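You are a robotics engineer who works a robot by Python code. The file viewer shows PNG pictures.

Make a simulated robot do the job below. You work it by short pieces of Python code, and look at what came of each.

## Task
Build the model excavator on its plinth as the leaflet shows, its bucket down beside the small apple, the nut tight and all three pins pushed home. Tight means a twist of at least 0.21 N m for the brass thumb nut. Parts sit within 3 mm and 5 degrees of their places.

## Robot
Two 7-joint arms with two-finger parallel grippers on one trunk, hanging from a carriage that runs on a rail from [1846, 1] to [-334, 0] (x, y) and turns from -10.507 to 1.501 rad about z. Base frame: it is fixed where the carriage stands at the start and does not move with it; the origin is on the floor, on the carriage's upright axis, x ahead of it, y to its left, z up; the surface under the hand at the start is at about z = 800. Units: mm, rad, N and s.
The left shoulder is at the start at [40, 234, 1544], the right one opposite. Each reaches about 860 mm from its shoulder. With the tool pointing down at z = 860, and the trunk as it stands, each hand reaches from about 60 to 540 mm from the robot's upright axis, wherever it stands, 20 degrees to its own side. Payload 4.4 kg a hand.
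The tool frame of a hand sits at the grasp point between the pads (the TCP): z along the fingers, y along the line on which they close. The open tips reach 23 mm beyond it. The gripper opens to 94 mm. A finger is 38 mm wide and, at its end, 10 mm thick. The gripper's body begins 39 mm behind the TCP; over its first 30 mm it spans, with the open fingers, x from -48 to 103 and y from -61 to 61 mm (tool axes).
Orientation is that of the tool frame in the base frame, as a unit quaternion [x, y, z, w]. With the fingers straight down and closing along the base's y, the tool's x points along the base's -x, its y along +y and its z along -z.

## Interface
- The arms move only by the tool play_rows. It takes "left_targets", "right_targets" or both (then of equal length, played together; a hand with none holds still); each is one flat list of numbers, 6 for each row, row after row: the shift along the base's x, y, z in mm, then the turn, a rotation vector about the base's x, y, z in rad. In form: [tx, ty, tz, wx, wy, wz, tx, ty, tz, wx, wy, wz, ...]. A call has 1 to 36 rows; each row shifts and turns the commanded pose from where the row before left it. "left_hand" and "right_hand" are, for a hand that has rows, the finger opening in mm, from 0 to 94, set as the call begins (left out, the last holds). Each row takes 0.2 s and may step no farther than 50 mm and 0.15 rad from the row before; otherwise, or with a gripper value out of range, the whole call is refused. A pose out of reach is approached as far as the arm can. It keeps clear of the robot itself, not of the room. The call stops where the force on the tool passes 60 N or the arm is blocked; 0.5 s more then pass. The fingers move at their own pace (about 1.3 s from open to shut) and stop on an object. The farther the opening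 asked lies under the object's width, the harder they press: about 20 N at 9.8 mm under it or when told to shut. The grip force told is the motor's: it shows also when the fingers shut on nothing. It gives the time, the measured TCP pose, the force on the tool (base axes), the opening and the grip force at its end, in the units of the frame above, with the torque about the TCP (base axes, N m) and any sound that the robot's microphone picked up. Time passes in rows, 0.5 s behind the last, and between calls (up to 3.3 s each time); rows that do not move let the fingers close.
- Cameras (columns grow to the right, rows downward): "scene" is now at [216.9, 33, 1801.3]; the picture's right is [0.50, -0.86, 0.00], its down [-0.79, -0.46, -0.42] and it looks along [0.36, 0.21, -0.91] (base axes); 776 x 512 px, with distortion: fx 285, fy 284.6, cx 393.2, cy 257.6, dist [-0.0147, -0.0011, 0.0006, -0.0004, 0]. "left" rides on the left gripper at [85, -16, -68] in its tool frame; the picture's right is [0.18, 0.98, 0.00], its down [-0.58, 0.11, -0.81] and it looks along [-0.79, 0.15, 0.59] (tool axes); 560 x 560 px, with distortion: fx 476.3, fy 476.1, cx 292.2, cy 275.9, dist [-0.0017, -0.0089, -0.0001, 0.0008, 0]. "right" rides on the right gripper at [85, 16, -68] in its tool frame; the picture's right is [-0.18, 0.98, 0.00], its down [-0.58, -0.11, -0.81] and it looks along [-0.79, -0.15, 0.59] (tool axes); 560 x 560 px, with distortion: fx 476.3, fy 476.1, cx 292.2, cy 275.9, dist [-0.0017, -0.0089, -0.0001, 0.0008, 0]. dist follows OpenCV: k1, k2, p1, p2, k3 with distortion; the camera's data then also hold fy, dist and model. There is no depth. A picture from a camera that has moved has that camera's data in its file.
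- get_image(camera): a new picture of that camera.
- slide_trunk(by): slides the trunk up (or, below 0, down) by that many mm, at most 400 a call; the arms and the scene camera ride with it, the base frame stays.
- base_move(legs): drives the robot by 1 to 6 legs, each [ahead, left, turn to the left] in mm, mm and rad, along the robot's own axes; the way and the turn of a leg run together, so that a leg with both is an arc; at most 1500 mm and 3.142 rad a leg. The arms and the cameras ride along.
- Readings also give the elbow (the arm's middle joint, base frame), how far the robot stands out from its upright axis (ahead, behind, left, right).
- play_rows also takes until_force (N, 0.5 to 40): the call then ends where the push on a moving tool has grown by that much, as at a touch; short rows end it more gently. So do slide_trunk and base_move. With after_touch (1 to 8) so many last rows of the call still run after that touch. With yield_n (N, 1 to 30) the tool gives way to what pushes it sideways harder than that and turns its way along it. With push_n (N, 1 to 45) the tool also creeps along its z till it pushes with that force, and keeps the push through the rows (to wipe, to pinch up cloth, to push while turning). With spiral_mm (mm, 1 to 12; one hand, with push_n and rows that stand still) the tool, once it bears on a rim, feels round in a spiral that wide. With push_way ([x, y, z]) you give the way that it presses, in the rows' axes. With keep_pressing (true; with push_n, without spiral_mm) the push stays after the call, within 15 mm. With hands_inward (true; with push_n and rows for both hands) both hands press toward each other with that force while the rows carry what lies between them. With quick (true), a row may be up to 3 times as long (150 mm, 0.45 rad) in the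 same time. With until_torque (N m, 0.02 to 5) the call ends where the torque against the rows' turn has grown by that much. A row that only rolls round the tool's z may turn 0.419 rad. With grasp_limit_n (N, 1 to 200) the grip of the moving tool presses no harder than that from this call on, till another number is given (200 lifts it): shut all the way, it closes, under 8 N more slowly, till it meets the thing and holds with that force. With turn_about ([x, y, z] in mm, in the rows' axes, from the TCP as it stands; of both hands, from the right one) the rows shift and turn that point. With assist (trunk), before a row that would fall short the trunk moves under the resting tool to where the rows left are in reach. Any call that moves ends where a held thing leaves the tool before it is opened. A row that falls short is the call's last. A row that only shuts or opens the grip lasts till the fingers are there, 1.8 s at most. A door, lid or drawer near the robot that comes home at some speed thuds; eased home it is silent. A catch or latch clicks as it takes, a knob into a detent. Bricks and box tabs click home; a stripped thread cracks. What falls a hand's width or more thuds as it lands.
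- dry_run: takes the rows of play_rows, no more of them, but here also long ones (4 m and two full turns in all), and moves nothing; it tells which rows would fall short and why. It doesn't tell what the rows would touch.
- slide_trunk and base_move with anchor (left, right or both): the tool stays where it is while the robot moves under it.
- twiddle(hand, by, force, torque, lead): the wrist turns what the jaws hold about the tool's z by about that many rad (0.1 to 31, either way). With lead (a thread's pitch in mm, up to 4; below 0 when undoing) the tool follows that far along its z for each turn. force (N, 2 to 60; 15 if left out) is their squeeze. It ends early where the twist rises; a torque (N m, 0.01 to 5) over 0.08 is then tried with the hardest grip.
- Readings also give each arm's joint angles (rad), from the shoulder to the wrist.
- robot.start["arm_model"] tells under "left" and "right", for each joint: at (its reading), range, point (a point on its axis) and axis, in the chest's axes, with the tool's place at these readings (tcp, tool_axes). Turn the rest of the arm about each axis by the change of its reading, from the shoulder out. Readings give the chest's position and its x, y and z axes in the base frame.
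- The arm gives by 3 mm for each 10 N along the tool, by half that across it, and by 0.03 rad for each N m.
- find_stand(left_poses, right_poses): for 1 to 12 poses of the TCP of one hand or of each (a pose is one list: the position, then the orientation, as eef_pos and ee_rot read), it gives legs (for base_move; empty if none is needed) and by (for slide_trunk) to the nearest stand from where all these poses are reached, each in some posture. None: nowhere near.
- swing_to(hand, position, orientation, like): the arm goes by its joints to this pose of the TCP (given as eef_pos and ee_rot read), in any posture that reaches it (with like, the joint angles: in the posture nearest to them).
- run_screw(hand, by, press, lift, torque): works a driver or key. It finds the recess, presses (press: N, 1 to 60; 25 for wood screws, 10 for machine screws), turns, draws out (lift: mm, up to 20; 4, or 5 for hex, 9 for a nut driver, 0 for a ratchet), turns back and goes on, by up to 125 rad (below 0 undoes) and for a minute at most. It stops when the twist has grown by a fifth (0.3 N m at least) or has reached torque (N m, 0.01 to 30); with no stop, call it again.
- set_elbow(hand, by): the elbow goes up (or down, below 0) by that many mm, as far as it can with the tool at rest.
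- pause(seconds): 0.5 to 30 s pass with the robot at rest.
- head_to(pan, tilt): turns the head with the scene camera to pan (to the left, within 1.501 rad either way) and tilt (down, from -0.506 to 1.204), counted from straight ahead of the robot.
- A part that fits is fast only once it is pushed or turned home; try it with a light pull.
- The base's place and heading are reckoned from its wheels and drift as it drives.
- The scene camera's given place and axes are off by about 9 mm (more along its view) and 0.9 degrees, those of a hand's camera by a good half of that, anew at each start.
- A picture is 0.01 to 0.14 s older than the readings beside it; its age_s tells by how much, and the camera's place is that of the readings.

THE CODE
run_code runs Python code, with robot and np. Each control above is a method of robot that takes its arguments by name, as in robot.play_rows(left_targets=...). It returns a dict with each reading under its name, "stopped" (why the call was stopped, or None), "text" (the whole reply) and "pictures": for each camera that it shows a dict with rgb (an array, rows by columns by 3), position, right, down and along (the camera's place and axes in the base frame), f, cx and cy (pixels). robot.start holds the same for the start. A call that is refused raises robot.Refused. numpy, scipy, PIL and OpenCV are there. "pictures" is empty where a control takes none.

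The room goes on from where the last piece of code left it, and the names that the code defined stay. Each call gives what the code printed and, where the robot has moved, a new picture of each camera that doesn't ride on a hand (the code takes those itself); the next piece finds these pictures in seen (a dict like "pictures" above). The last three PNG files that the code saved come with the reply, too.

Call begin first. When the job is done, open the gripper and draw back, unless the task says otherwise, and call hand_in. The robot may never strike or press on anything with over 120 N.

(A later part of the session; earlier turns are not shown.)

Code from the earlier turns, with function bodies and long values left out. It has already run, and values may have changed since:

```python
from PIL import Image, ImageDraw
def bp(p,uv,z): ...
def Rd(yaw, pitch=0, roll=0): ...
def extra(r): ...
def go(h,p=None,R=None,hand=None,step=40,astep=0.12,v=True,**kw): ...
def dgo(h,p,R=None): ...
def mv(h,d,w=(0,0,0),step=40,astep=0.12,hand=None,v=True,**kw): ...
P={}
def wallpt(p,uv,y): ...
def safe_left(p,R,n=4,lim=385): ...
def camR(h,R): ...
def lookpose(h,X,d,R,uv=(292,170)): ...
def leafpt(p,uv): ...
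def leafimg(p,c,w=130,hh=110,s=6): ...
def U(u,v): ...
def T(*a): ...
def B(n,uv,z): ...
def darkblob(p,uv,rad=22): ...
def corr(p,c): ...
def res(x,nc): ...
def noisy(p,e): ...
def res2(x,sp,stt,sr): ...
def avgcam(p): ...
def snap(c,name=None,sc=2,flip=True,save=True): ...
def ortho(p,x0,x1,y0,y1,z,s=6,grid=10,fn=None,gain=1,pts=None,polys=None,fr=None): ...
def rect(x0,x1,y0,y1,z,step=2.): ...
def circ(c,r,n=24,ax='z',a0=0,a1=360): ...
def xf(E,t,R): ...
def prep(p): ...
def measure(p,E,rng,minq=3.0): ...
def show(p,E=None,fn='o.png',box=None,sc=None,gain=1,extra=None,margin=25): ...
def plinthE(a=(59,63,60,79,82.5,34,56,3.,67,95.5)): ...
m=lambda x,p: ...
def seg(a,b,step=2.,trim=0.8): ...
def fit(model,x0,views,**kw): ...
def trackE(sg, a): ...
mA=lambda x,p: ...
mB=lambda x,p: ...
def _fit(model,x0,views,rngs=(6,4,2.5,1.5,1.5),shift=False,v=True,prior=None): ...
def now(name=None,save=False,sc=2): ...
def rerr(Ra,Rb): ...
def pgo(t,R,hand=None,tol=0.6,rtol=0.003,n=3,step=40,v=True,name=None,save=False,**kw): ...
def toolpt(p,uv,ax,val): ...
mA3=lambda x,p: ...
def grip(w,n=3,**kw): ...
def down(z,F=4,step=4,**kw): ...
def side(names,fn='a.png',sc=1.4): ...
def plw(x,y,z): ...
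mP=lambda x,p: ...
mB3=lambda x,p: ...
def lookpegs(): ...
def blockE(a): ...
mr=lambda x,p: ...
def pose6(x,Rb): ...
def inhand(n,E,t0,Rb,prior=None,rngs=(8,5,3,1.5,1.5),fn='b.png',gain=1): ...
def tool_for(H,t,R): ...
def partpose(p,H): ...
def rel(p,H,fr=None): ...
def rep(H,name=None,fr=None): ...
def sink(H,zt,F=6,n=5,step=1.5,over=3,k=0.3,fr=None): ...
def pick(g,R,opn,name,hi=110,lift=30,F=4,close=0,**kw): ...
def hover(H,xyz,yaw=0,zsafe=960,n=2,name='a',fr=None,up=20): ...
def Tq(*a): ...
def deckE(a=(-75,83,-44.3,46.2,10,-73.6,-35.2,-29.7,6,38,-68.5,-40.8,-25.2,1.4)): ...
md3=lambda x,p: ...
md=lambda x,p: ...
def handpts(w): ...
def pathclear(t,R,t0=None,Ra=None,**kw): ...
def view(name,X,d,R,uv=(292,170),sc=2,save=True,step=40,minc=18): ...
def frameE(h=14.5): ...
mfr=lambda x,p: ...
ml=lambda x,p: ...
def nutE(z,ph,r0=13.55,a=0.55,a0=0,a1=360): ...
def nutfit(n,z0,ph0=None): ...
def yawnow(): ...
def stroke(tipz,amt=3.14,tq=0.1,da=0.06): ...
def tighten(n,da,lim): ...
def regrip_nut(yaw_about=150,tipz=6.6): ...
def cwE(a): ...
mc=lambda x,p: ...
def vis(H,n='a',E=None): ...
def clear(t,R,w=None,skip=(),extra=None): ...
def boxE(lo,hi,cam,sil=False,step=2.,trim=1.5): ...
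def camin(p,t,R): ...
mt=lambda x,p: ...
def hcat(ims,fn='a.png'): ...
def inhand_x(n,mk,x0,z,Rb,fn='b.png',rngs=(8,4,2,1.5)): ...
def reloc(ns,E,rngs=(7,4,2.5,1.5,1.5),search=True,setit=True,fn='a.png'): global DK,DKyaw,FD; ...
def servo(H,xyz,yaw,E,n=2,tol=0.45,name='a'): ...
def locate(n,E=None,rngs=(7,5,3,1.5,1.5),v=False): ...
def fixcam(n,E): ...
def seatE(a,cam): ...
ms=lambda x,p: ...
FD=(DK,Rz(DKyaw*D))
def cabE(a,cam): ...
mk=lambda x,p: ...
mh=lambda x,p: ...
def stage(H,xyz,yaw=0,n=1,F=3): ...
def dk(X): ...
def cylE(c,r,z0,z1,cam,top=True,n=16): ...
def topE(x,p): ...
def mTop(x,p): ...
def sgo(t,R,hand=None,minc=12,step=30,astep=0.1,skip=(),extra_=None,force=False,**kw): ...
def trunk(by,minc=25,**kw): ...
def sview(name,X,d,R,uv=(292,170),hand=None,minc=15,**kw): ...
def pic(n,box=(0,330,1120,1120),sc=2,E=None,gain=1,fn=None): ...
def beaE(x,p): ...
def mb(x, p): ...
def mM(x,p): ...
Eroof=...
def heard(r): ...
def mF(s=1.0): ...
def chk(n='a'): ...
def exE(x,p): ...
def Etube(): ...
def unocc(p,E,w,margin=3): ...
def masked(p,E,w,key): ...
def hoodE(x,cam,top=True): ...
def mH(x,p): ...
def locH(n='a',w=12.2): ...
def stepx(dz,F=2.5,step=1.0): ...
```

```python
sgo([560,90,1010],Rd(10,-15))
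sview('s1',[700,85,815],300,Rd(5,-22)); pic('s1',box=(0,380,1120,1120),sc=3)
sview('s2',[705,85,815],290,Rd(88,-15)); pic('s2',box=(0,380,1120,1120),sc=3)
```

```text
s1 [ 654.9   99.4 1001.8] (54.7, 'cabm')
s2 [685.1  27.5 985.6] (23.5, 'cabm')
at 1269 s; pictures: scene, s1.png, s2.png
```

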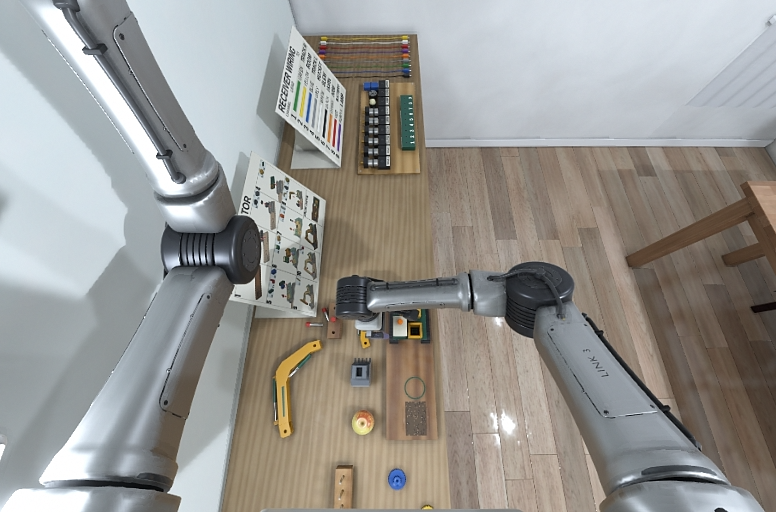

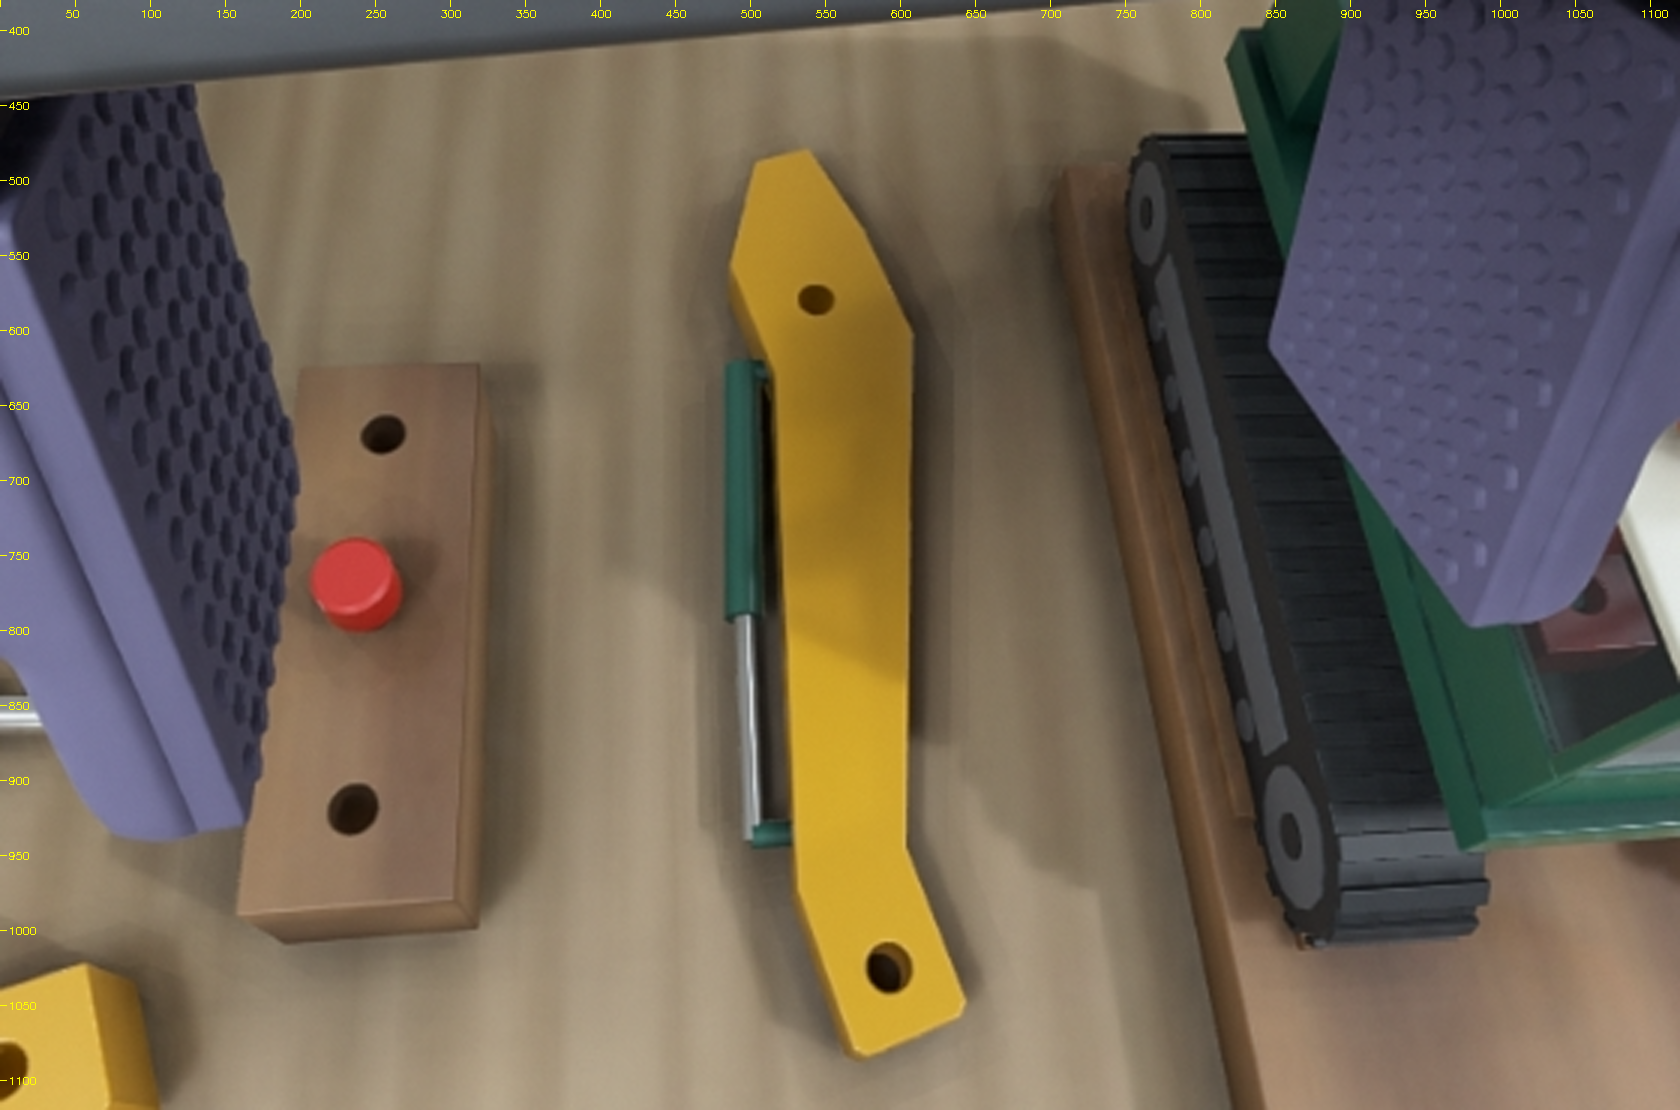

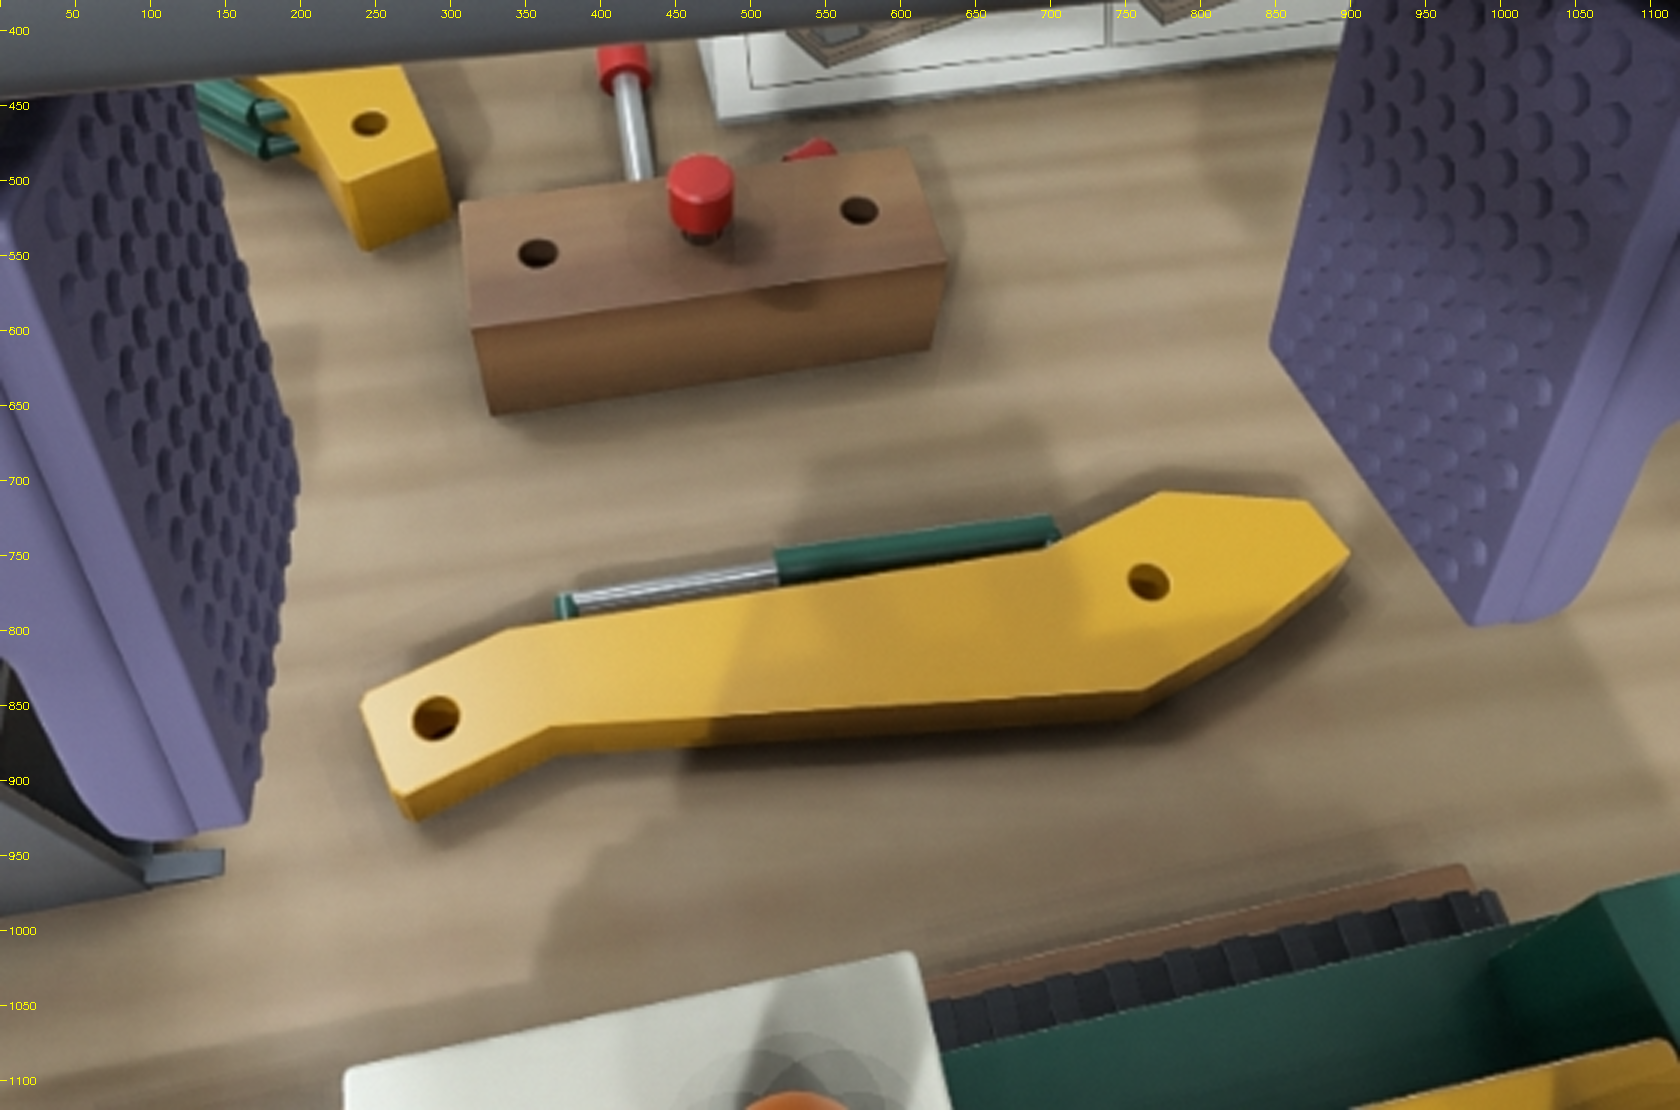

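```python
sgo([640,110,1030],Rd(88,-5))
sgo([540,150,1060],Rd(88,0))
trunk(-110)
def tryview(name,X,d,R,**kw):
    try: sview(name,X,d,R,**kw); pic(name,box=(0,380,1120,1120),sc=3); return True
    except RuntimeError as e: print(name,str(e)[:250]); return False
tryview('o1',[510,275,820],300,Rd(85,-5))
tryview('o2',[590,262,820],240,Rd(20,-12,0))
tryview('o3',[440,295,820],240,Rd(100,0,0))
```

```text
right t 1273.3 pos [542.6 149.  952.3] yaw 87.9 z [ 0.001  0.001 -1.   ] F [0.0, 0.3, 0.1] T [0.01, -0.03, 0.0] w 93.6 gf 0.0 stop None
    j [0.855, -0.119, -1.716, 1.826, 0.869, -1.702, 0.398] elb [635.8, -164.0, 1090.5] out [637.0, 94.0, 306.0, 298.0] base [324.0, 5.1, -0.019] chest z 1334.4
o1 [480.3 181.9 985.2] (92.1, 'bucket')
o2 right hand would fall short: row 8, 9 (row 8: the arm would meet the robot's body; short by 9.0 mm and 0.105 rad; no clear posture reaches the last pose from here; it does with the tool turned by [0.105, 0.227, -0.035] rad about the base axes; with a
o3 right hand would fall short: row 2 (row 2: the arm would meet the robot's body; short by 27.0 mm and 0.087 rad; no clear posture reaches the last pose from here; it does with the tool turned by [0.157, 0.209, 0.0] rad about the base axes; with assist
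at 1275 s; pictures: scene, o1.png
```

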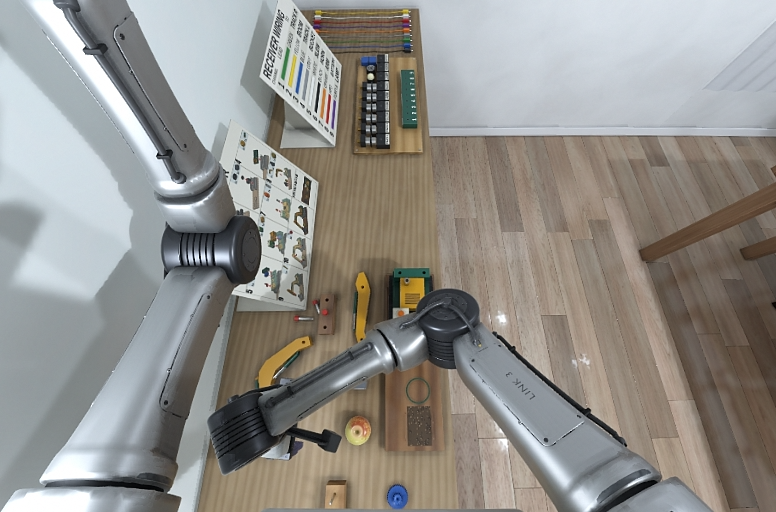

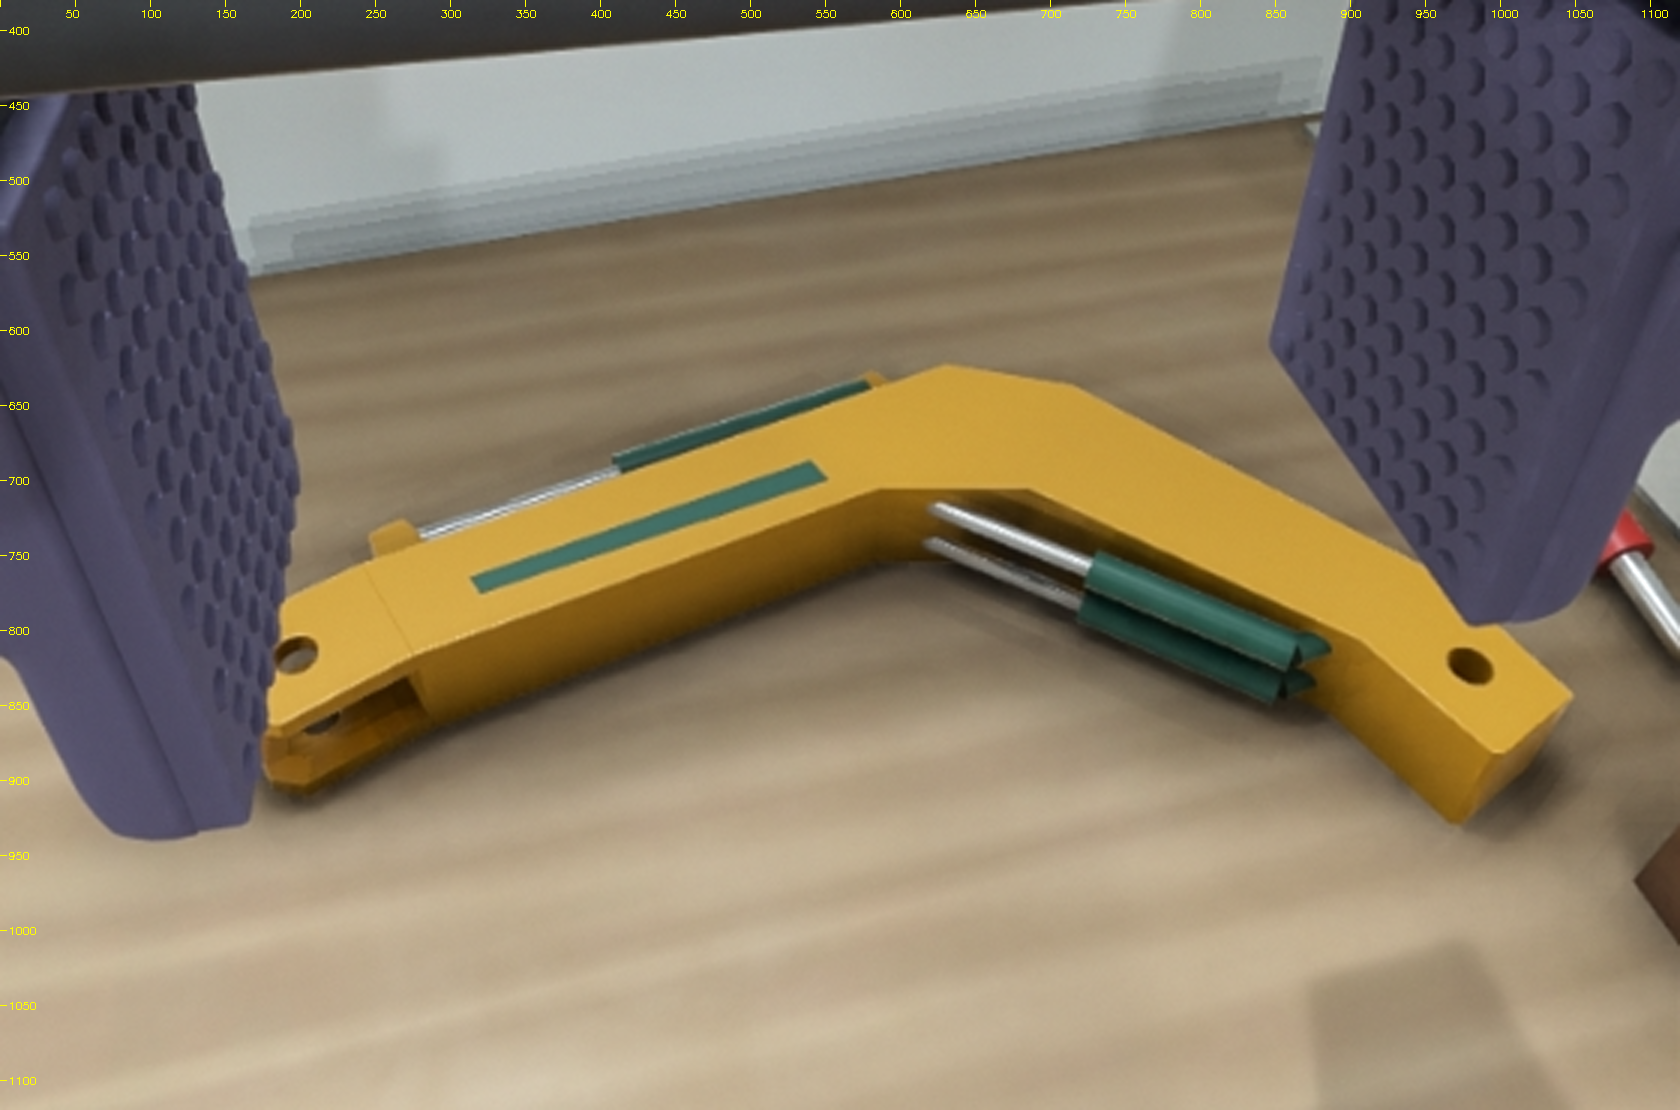

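```python
tryview('o3',[440,295,820],250,Rd(80,8,0))
tryview('o2',[575,270,820],260,Rd(15,-5,18))
tryview('o4',[680,215,810],270,Rd(30,-12,8))
```

```text
o3 [410.  205.3 929.3] (39.7, 'gear')
o2 [509.3 229.  952.6] (67.7, 'bucket')
o4 [628.  184.1 962.7] (64.4, 'pinblock')
at 1282 s; pictures: scene, o3.png, o2.png, o4.png
```

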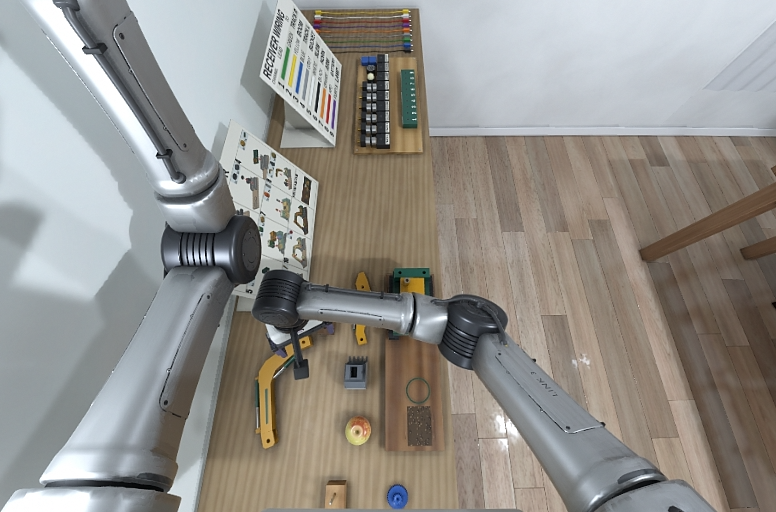

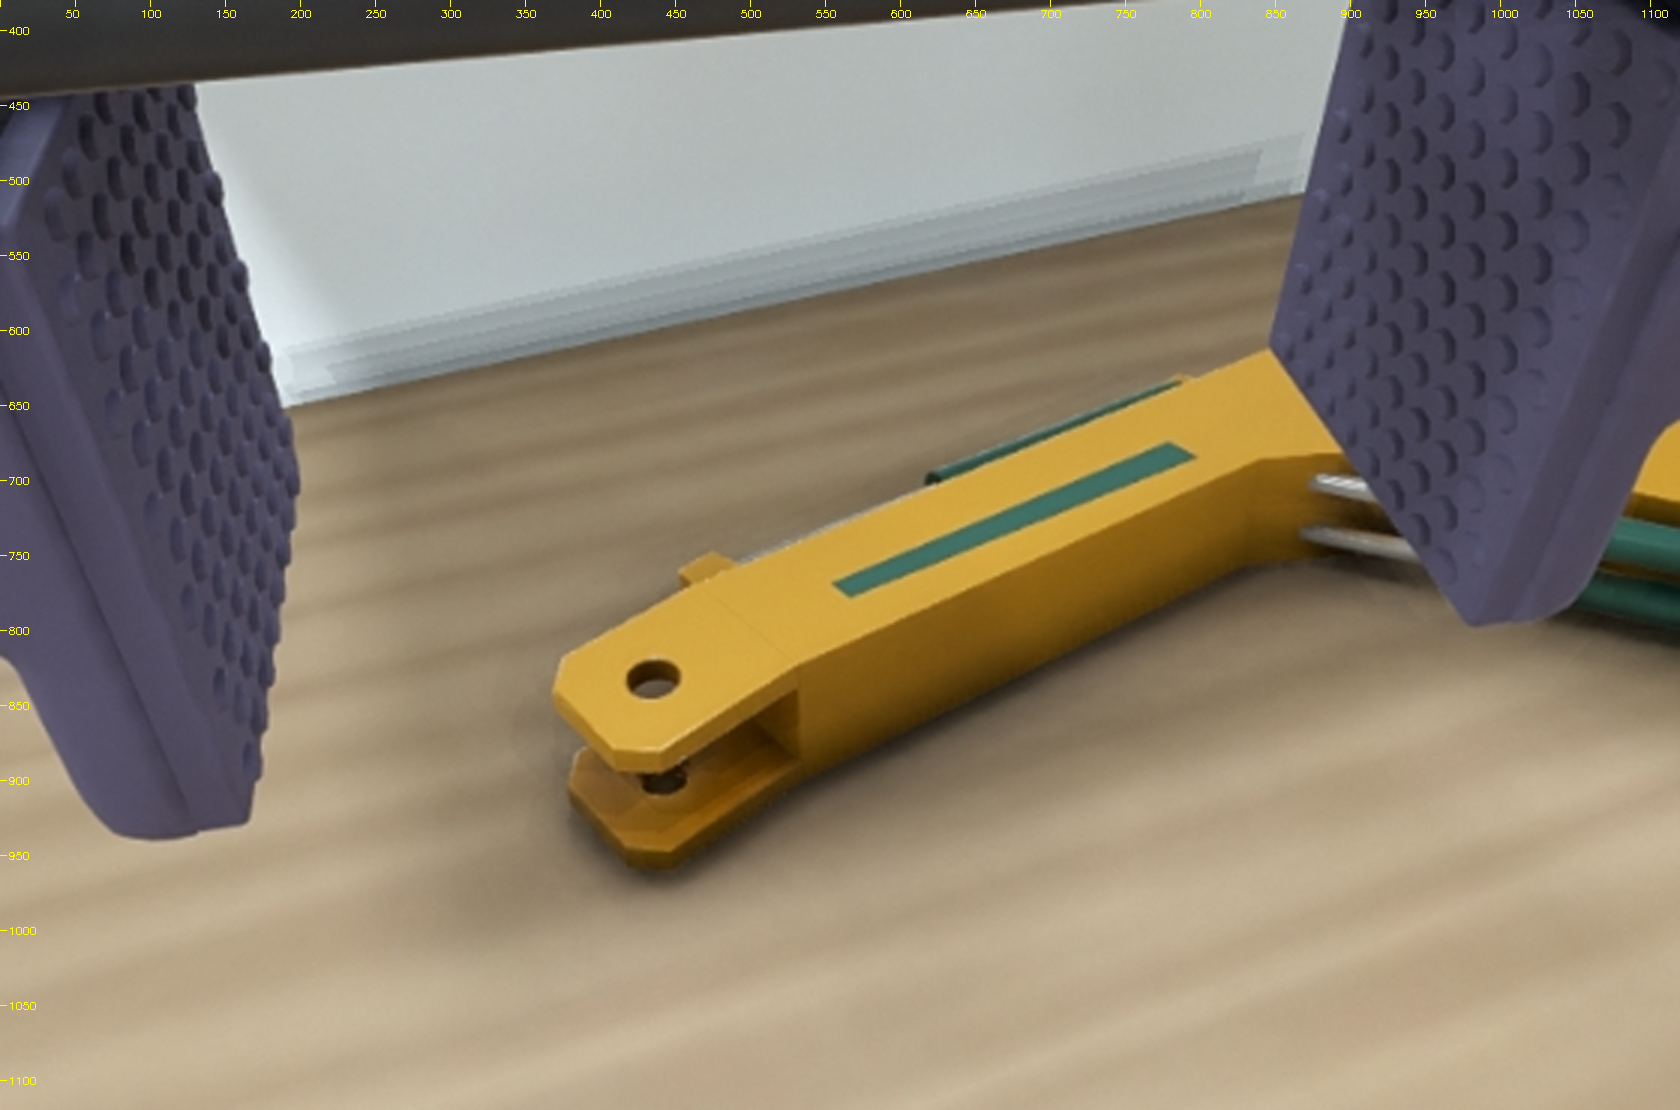

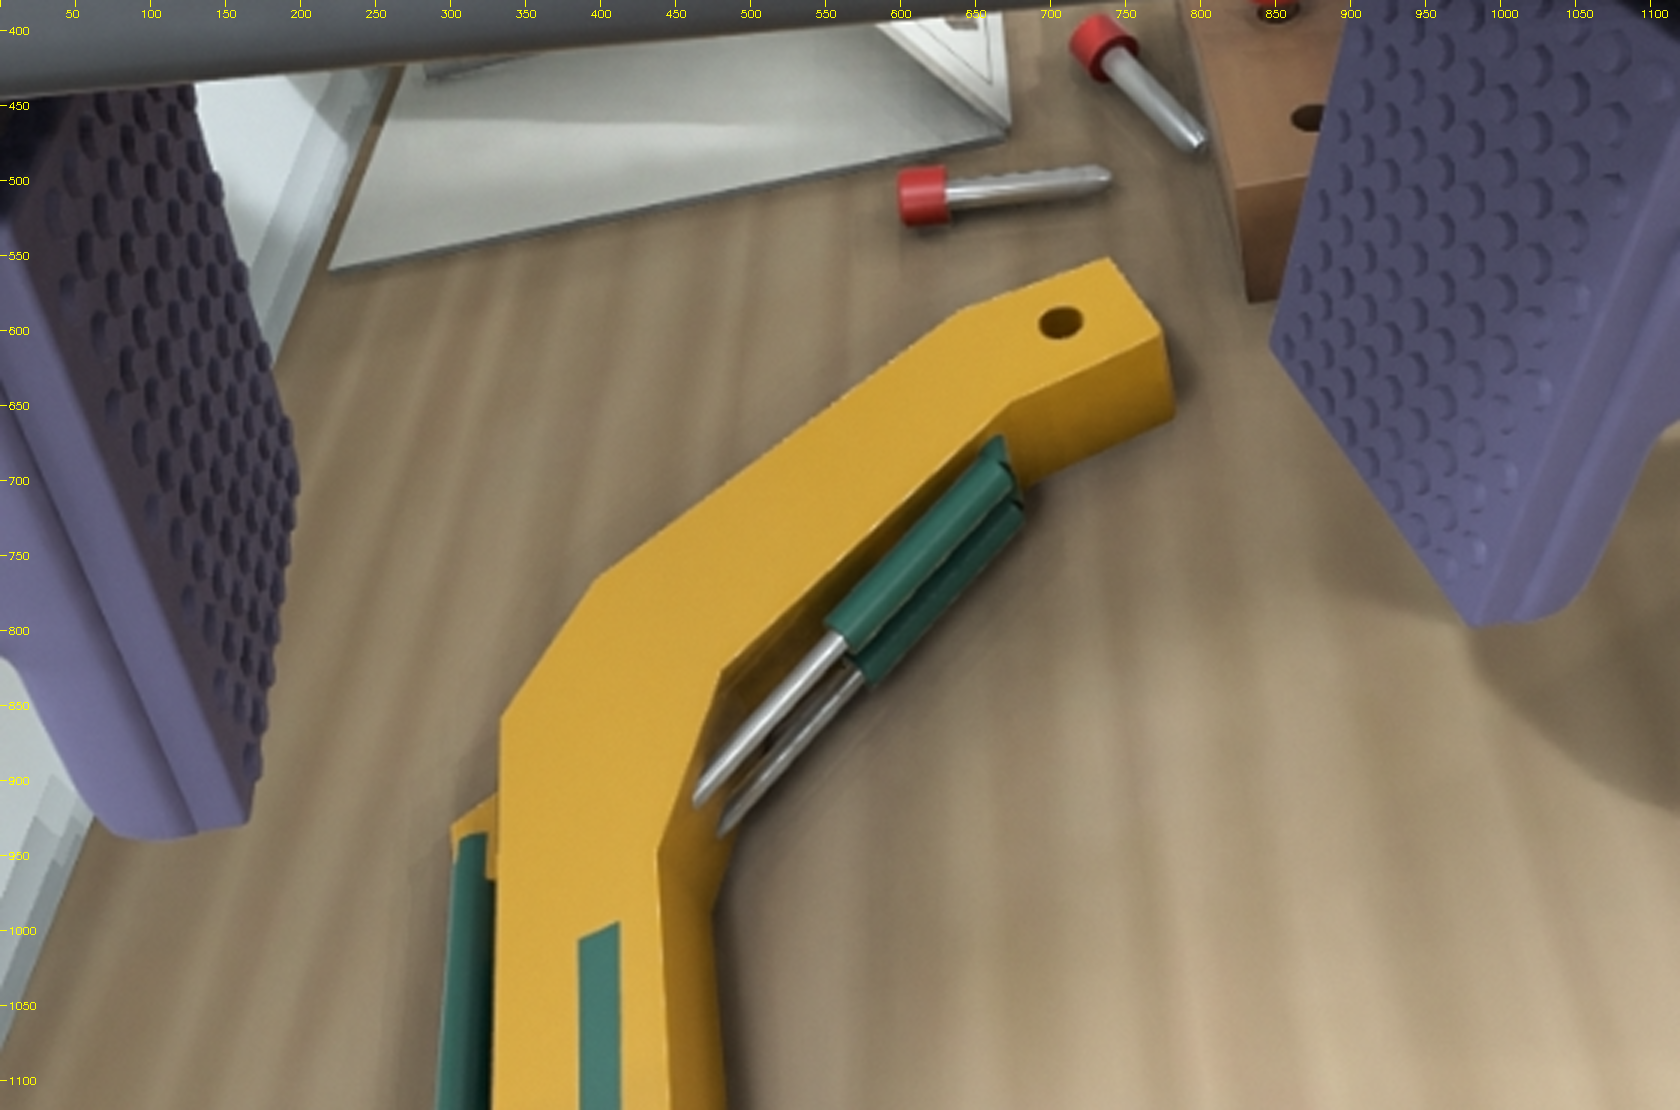

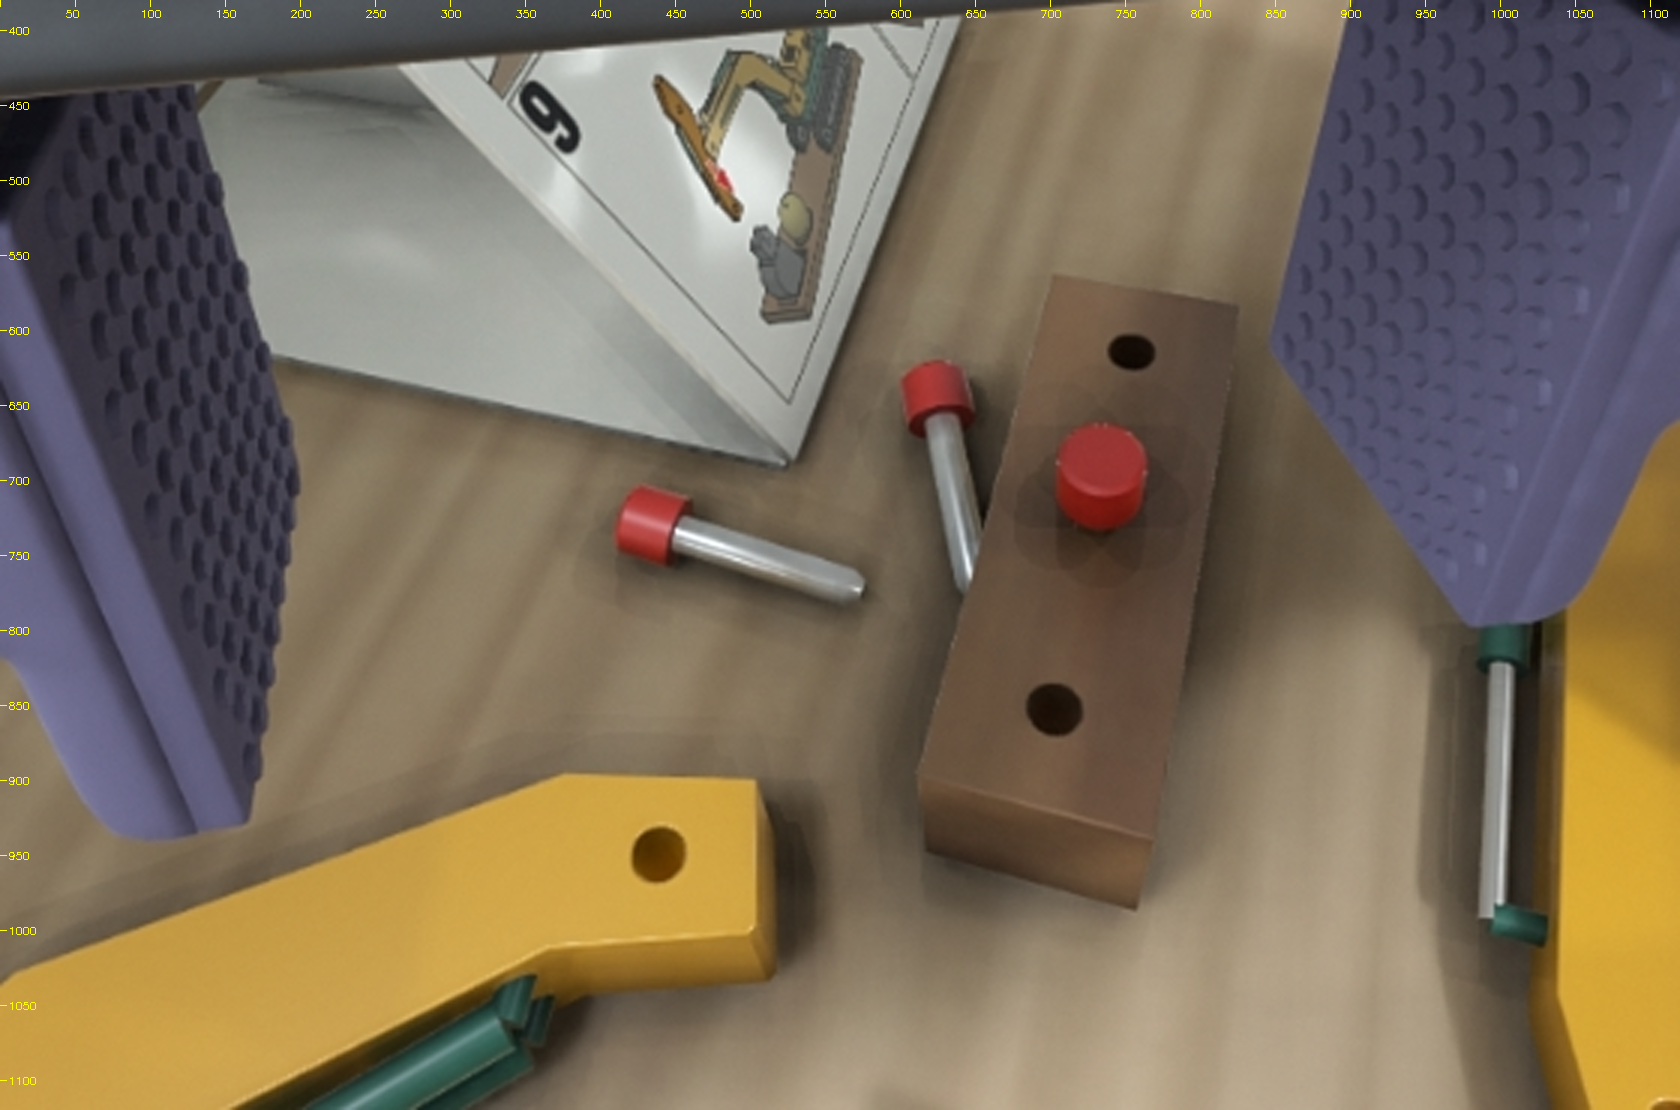

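```python
def Q(px,py,y0=380,s=1.5,x0=0): return (x0+(px+.5)/s-.5,y0+(py+.5)/s-.5)
def TQ(lbl,*a):
    print(lbl,end=' '); return T(*[Q(*x) if i%2 else x for i,x in enumerate(a)])
def BQ(n,uv,z): return bp(P[n],U(*Q(*uv)),z)
bh0=TQ('foot hole','o1',(1470,666),'o2',(1060,322),'o4',(658,854),'s2',(369,123))
bh1=TQ('fork hole','o1',(297,654),'o3',(653,678))
TQ('A','o1',(945,365),'o2',(500,717)); TQ('B','o1',(1073,384),'o2',(596,578),'o4',(18,971)); TQ('C','o1',(879,488),'o2',(657,853),'o3',(1260,459))
TQ('F','o1',(1497,752),'o2',(1161,331),'o4',(752,929)); TQ('Fb','o1',(1459,825),'o2',(1175,415),'o4',(772,979))
print('stick')
TQ('h0','s1',(889,967),'s2',(436,718),'k1',(1422,650),'k2',(881,225)); TQ('h1','s1',(816,299),'s2',(1148,582))
TQ('c','s1',(730,267),'s2',(1161,491)); TQ('c','s1',(913,330),'s2',(1146,687))
print('bucket')
TQ('-x-y','k1',(825,383),'k2',(1030,455)); TQ('+x-y','k1',(1076,351),'k2',(1009,258)); TQ('-x+y','k1',(781,258),'k2',(731,449)); TQ('+x+y','k1',(996,236),'k2',(741,250))
TQ('body top -y','k1',(790,600),'k2',(1052,600)); TQ('body back -y','k1',(694,686),'k2',(1048,731)); TQ('body back +y','k1',(665,471),'k2',(677,722))
print('block')
TQ('-x-y','s1',(457,899),'s2',(471,327),'o4',(1154,837)); TQ('+x+y','s1',(300,367),'s2',(905,146),'o4',(1053,274)); TQ('hole0','s1',(353,809),'s2',(538,253),'o4',(1054,709)); TQ('hole2','s1',(383,434),'s2',(859,210),'o4',(1131,352)); TQ('pin top','s1',(353,577),'s2',(701,176),'o4',(1101,460))
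```

```text
foot hole [624.154 224.302 826.575] [0.4, 0.6, 1.6, 0.5]
fork hole [406.533 284.189 826.113] [0.3, 0.4]
A [553.703 328.112 826.536] [0.1, 0.1]
B [579.532 313.696 827.821] [0.4, 0.7, 1.0]
C [527.109 295.112 827.011] [0.5, 0.6, 1.1]
F [616.738 206.153 828.297] [0.3, 1.2, 1.3]
Fb [616.867 205.891 802.989] [1.9, 0.7, 1.6]
stick
h0 [630.417  77.084 815.285] [1.0, 0.4, 0.3, 0.4]
h1 [771.393  77.818 816.245] [0.5, 0.6]
c [781.594  97.285 815.824] [0.1, 0.1]
c [762.207  56.446 817.094] [0.2, 0.2]
bucket
-x-y [535.735  68.454 882.214] [0.0, 0.0]
+x-y [566.969  68.021 882.36 ] [0.7, 0.6]
-x+y [536.267 104.753 881.888] [0.3, 0.3]
+x+y [567.9   104.186 881.721] [0.5, 0.6]
body top -y [529.32   61.783 855.909] [0.5, 0.5]
body back -y [516.258  61.855 844.345] [0.4, 0.4]
body back +y [517.142 111.417 844.036] [0.2, 0.3]
block
-x-y [644.448 152.112 833.882] [1.4, 0.4, 1.2]
+x+y [748.117 187.931 833.773] [1.5, 0.7, 0.8]
hole0 [660.219 170.264 833.466] [1.1, 0.3, 0.8]
hole2 [732.435 170.202 833.667] [1.0, 0.4, 0.6]
pin top [696.128 170.134 851.18 ] [1.3, 0.6, 1.1]
at 1282 s; pictures: none, as the robot has not moved
```

```python
a=ortho('o1',380,650,195,350,826.6,s=6,grid=10,fn='a.png')
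b=ortho('o2',520,660,195,350,826.6,s=6,grid=10,fn='b.png')
c=ortho('s1',610,830,45,115,815.8,s=7,grid=10); d=ortho('s2',610,830,45,115,815.8,s=7,grid=10)
Image.fromarray(np.vstack([c,d])).save('c.png')
```

```text
at 1282 s; pictures: a.png, b.png, c.png
```

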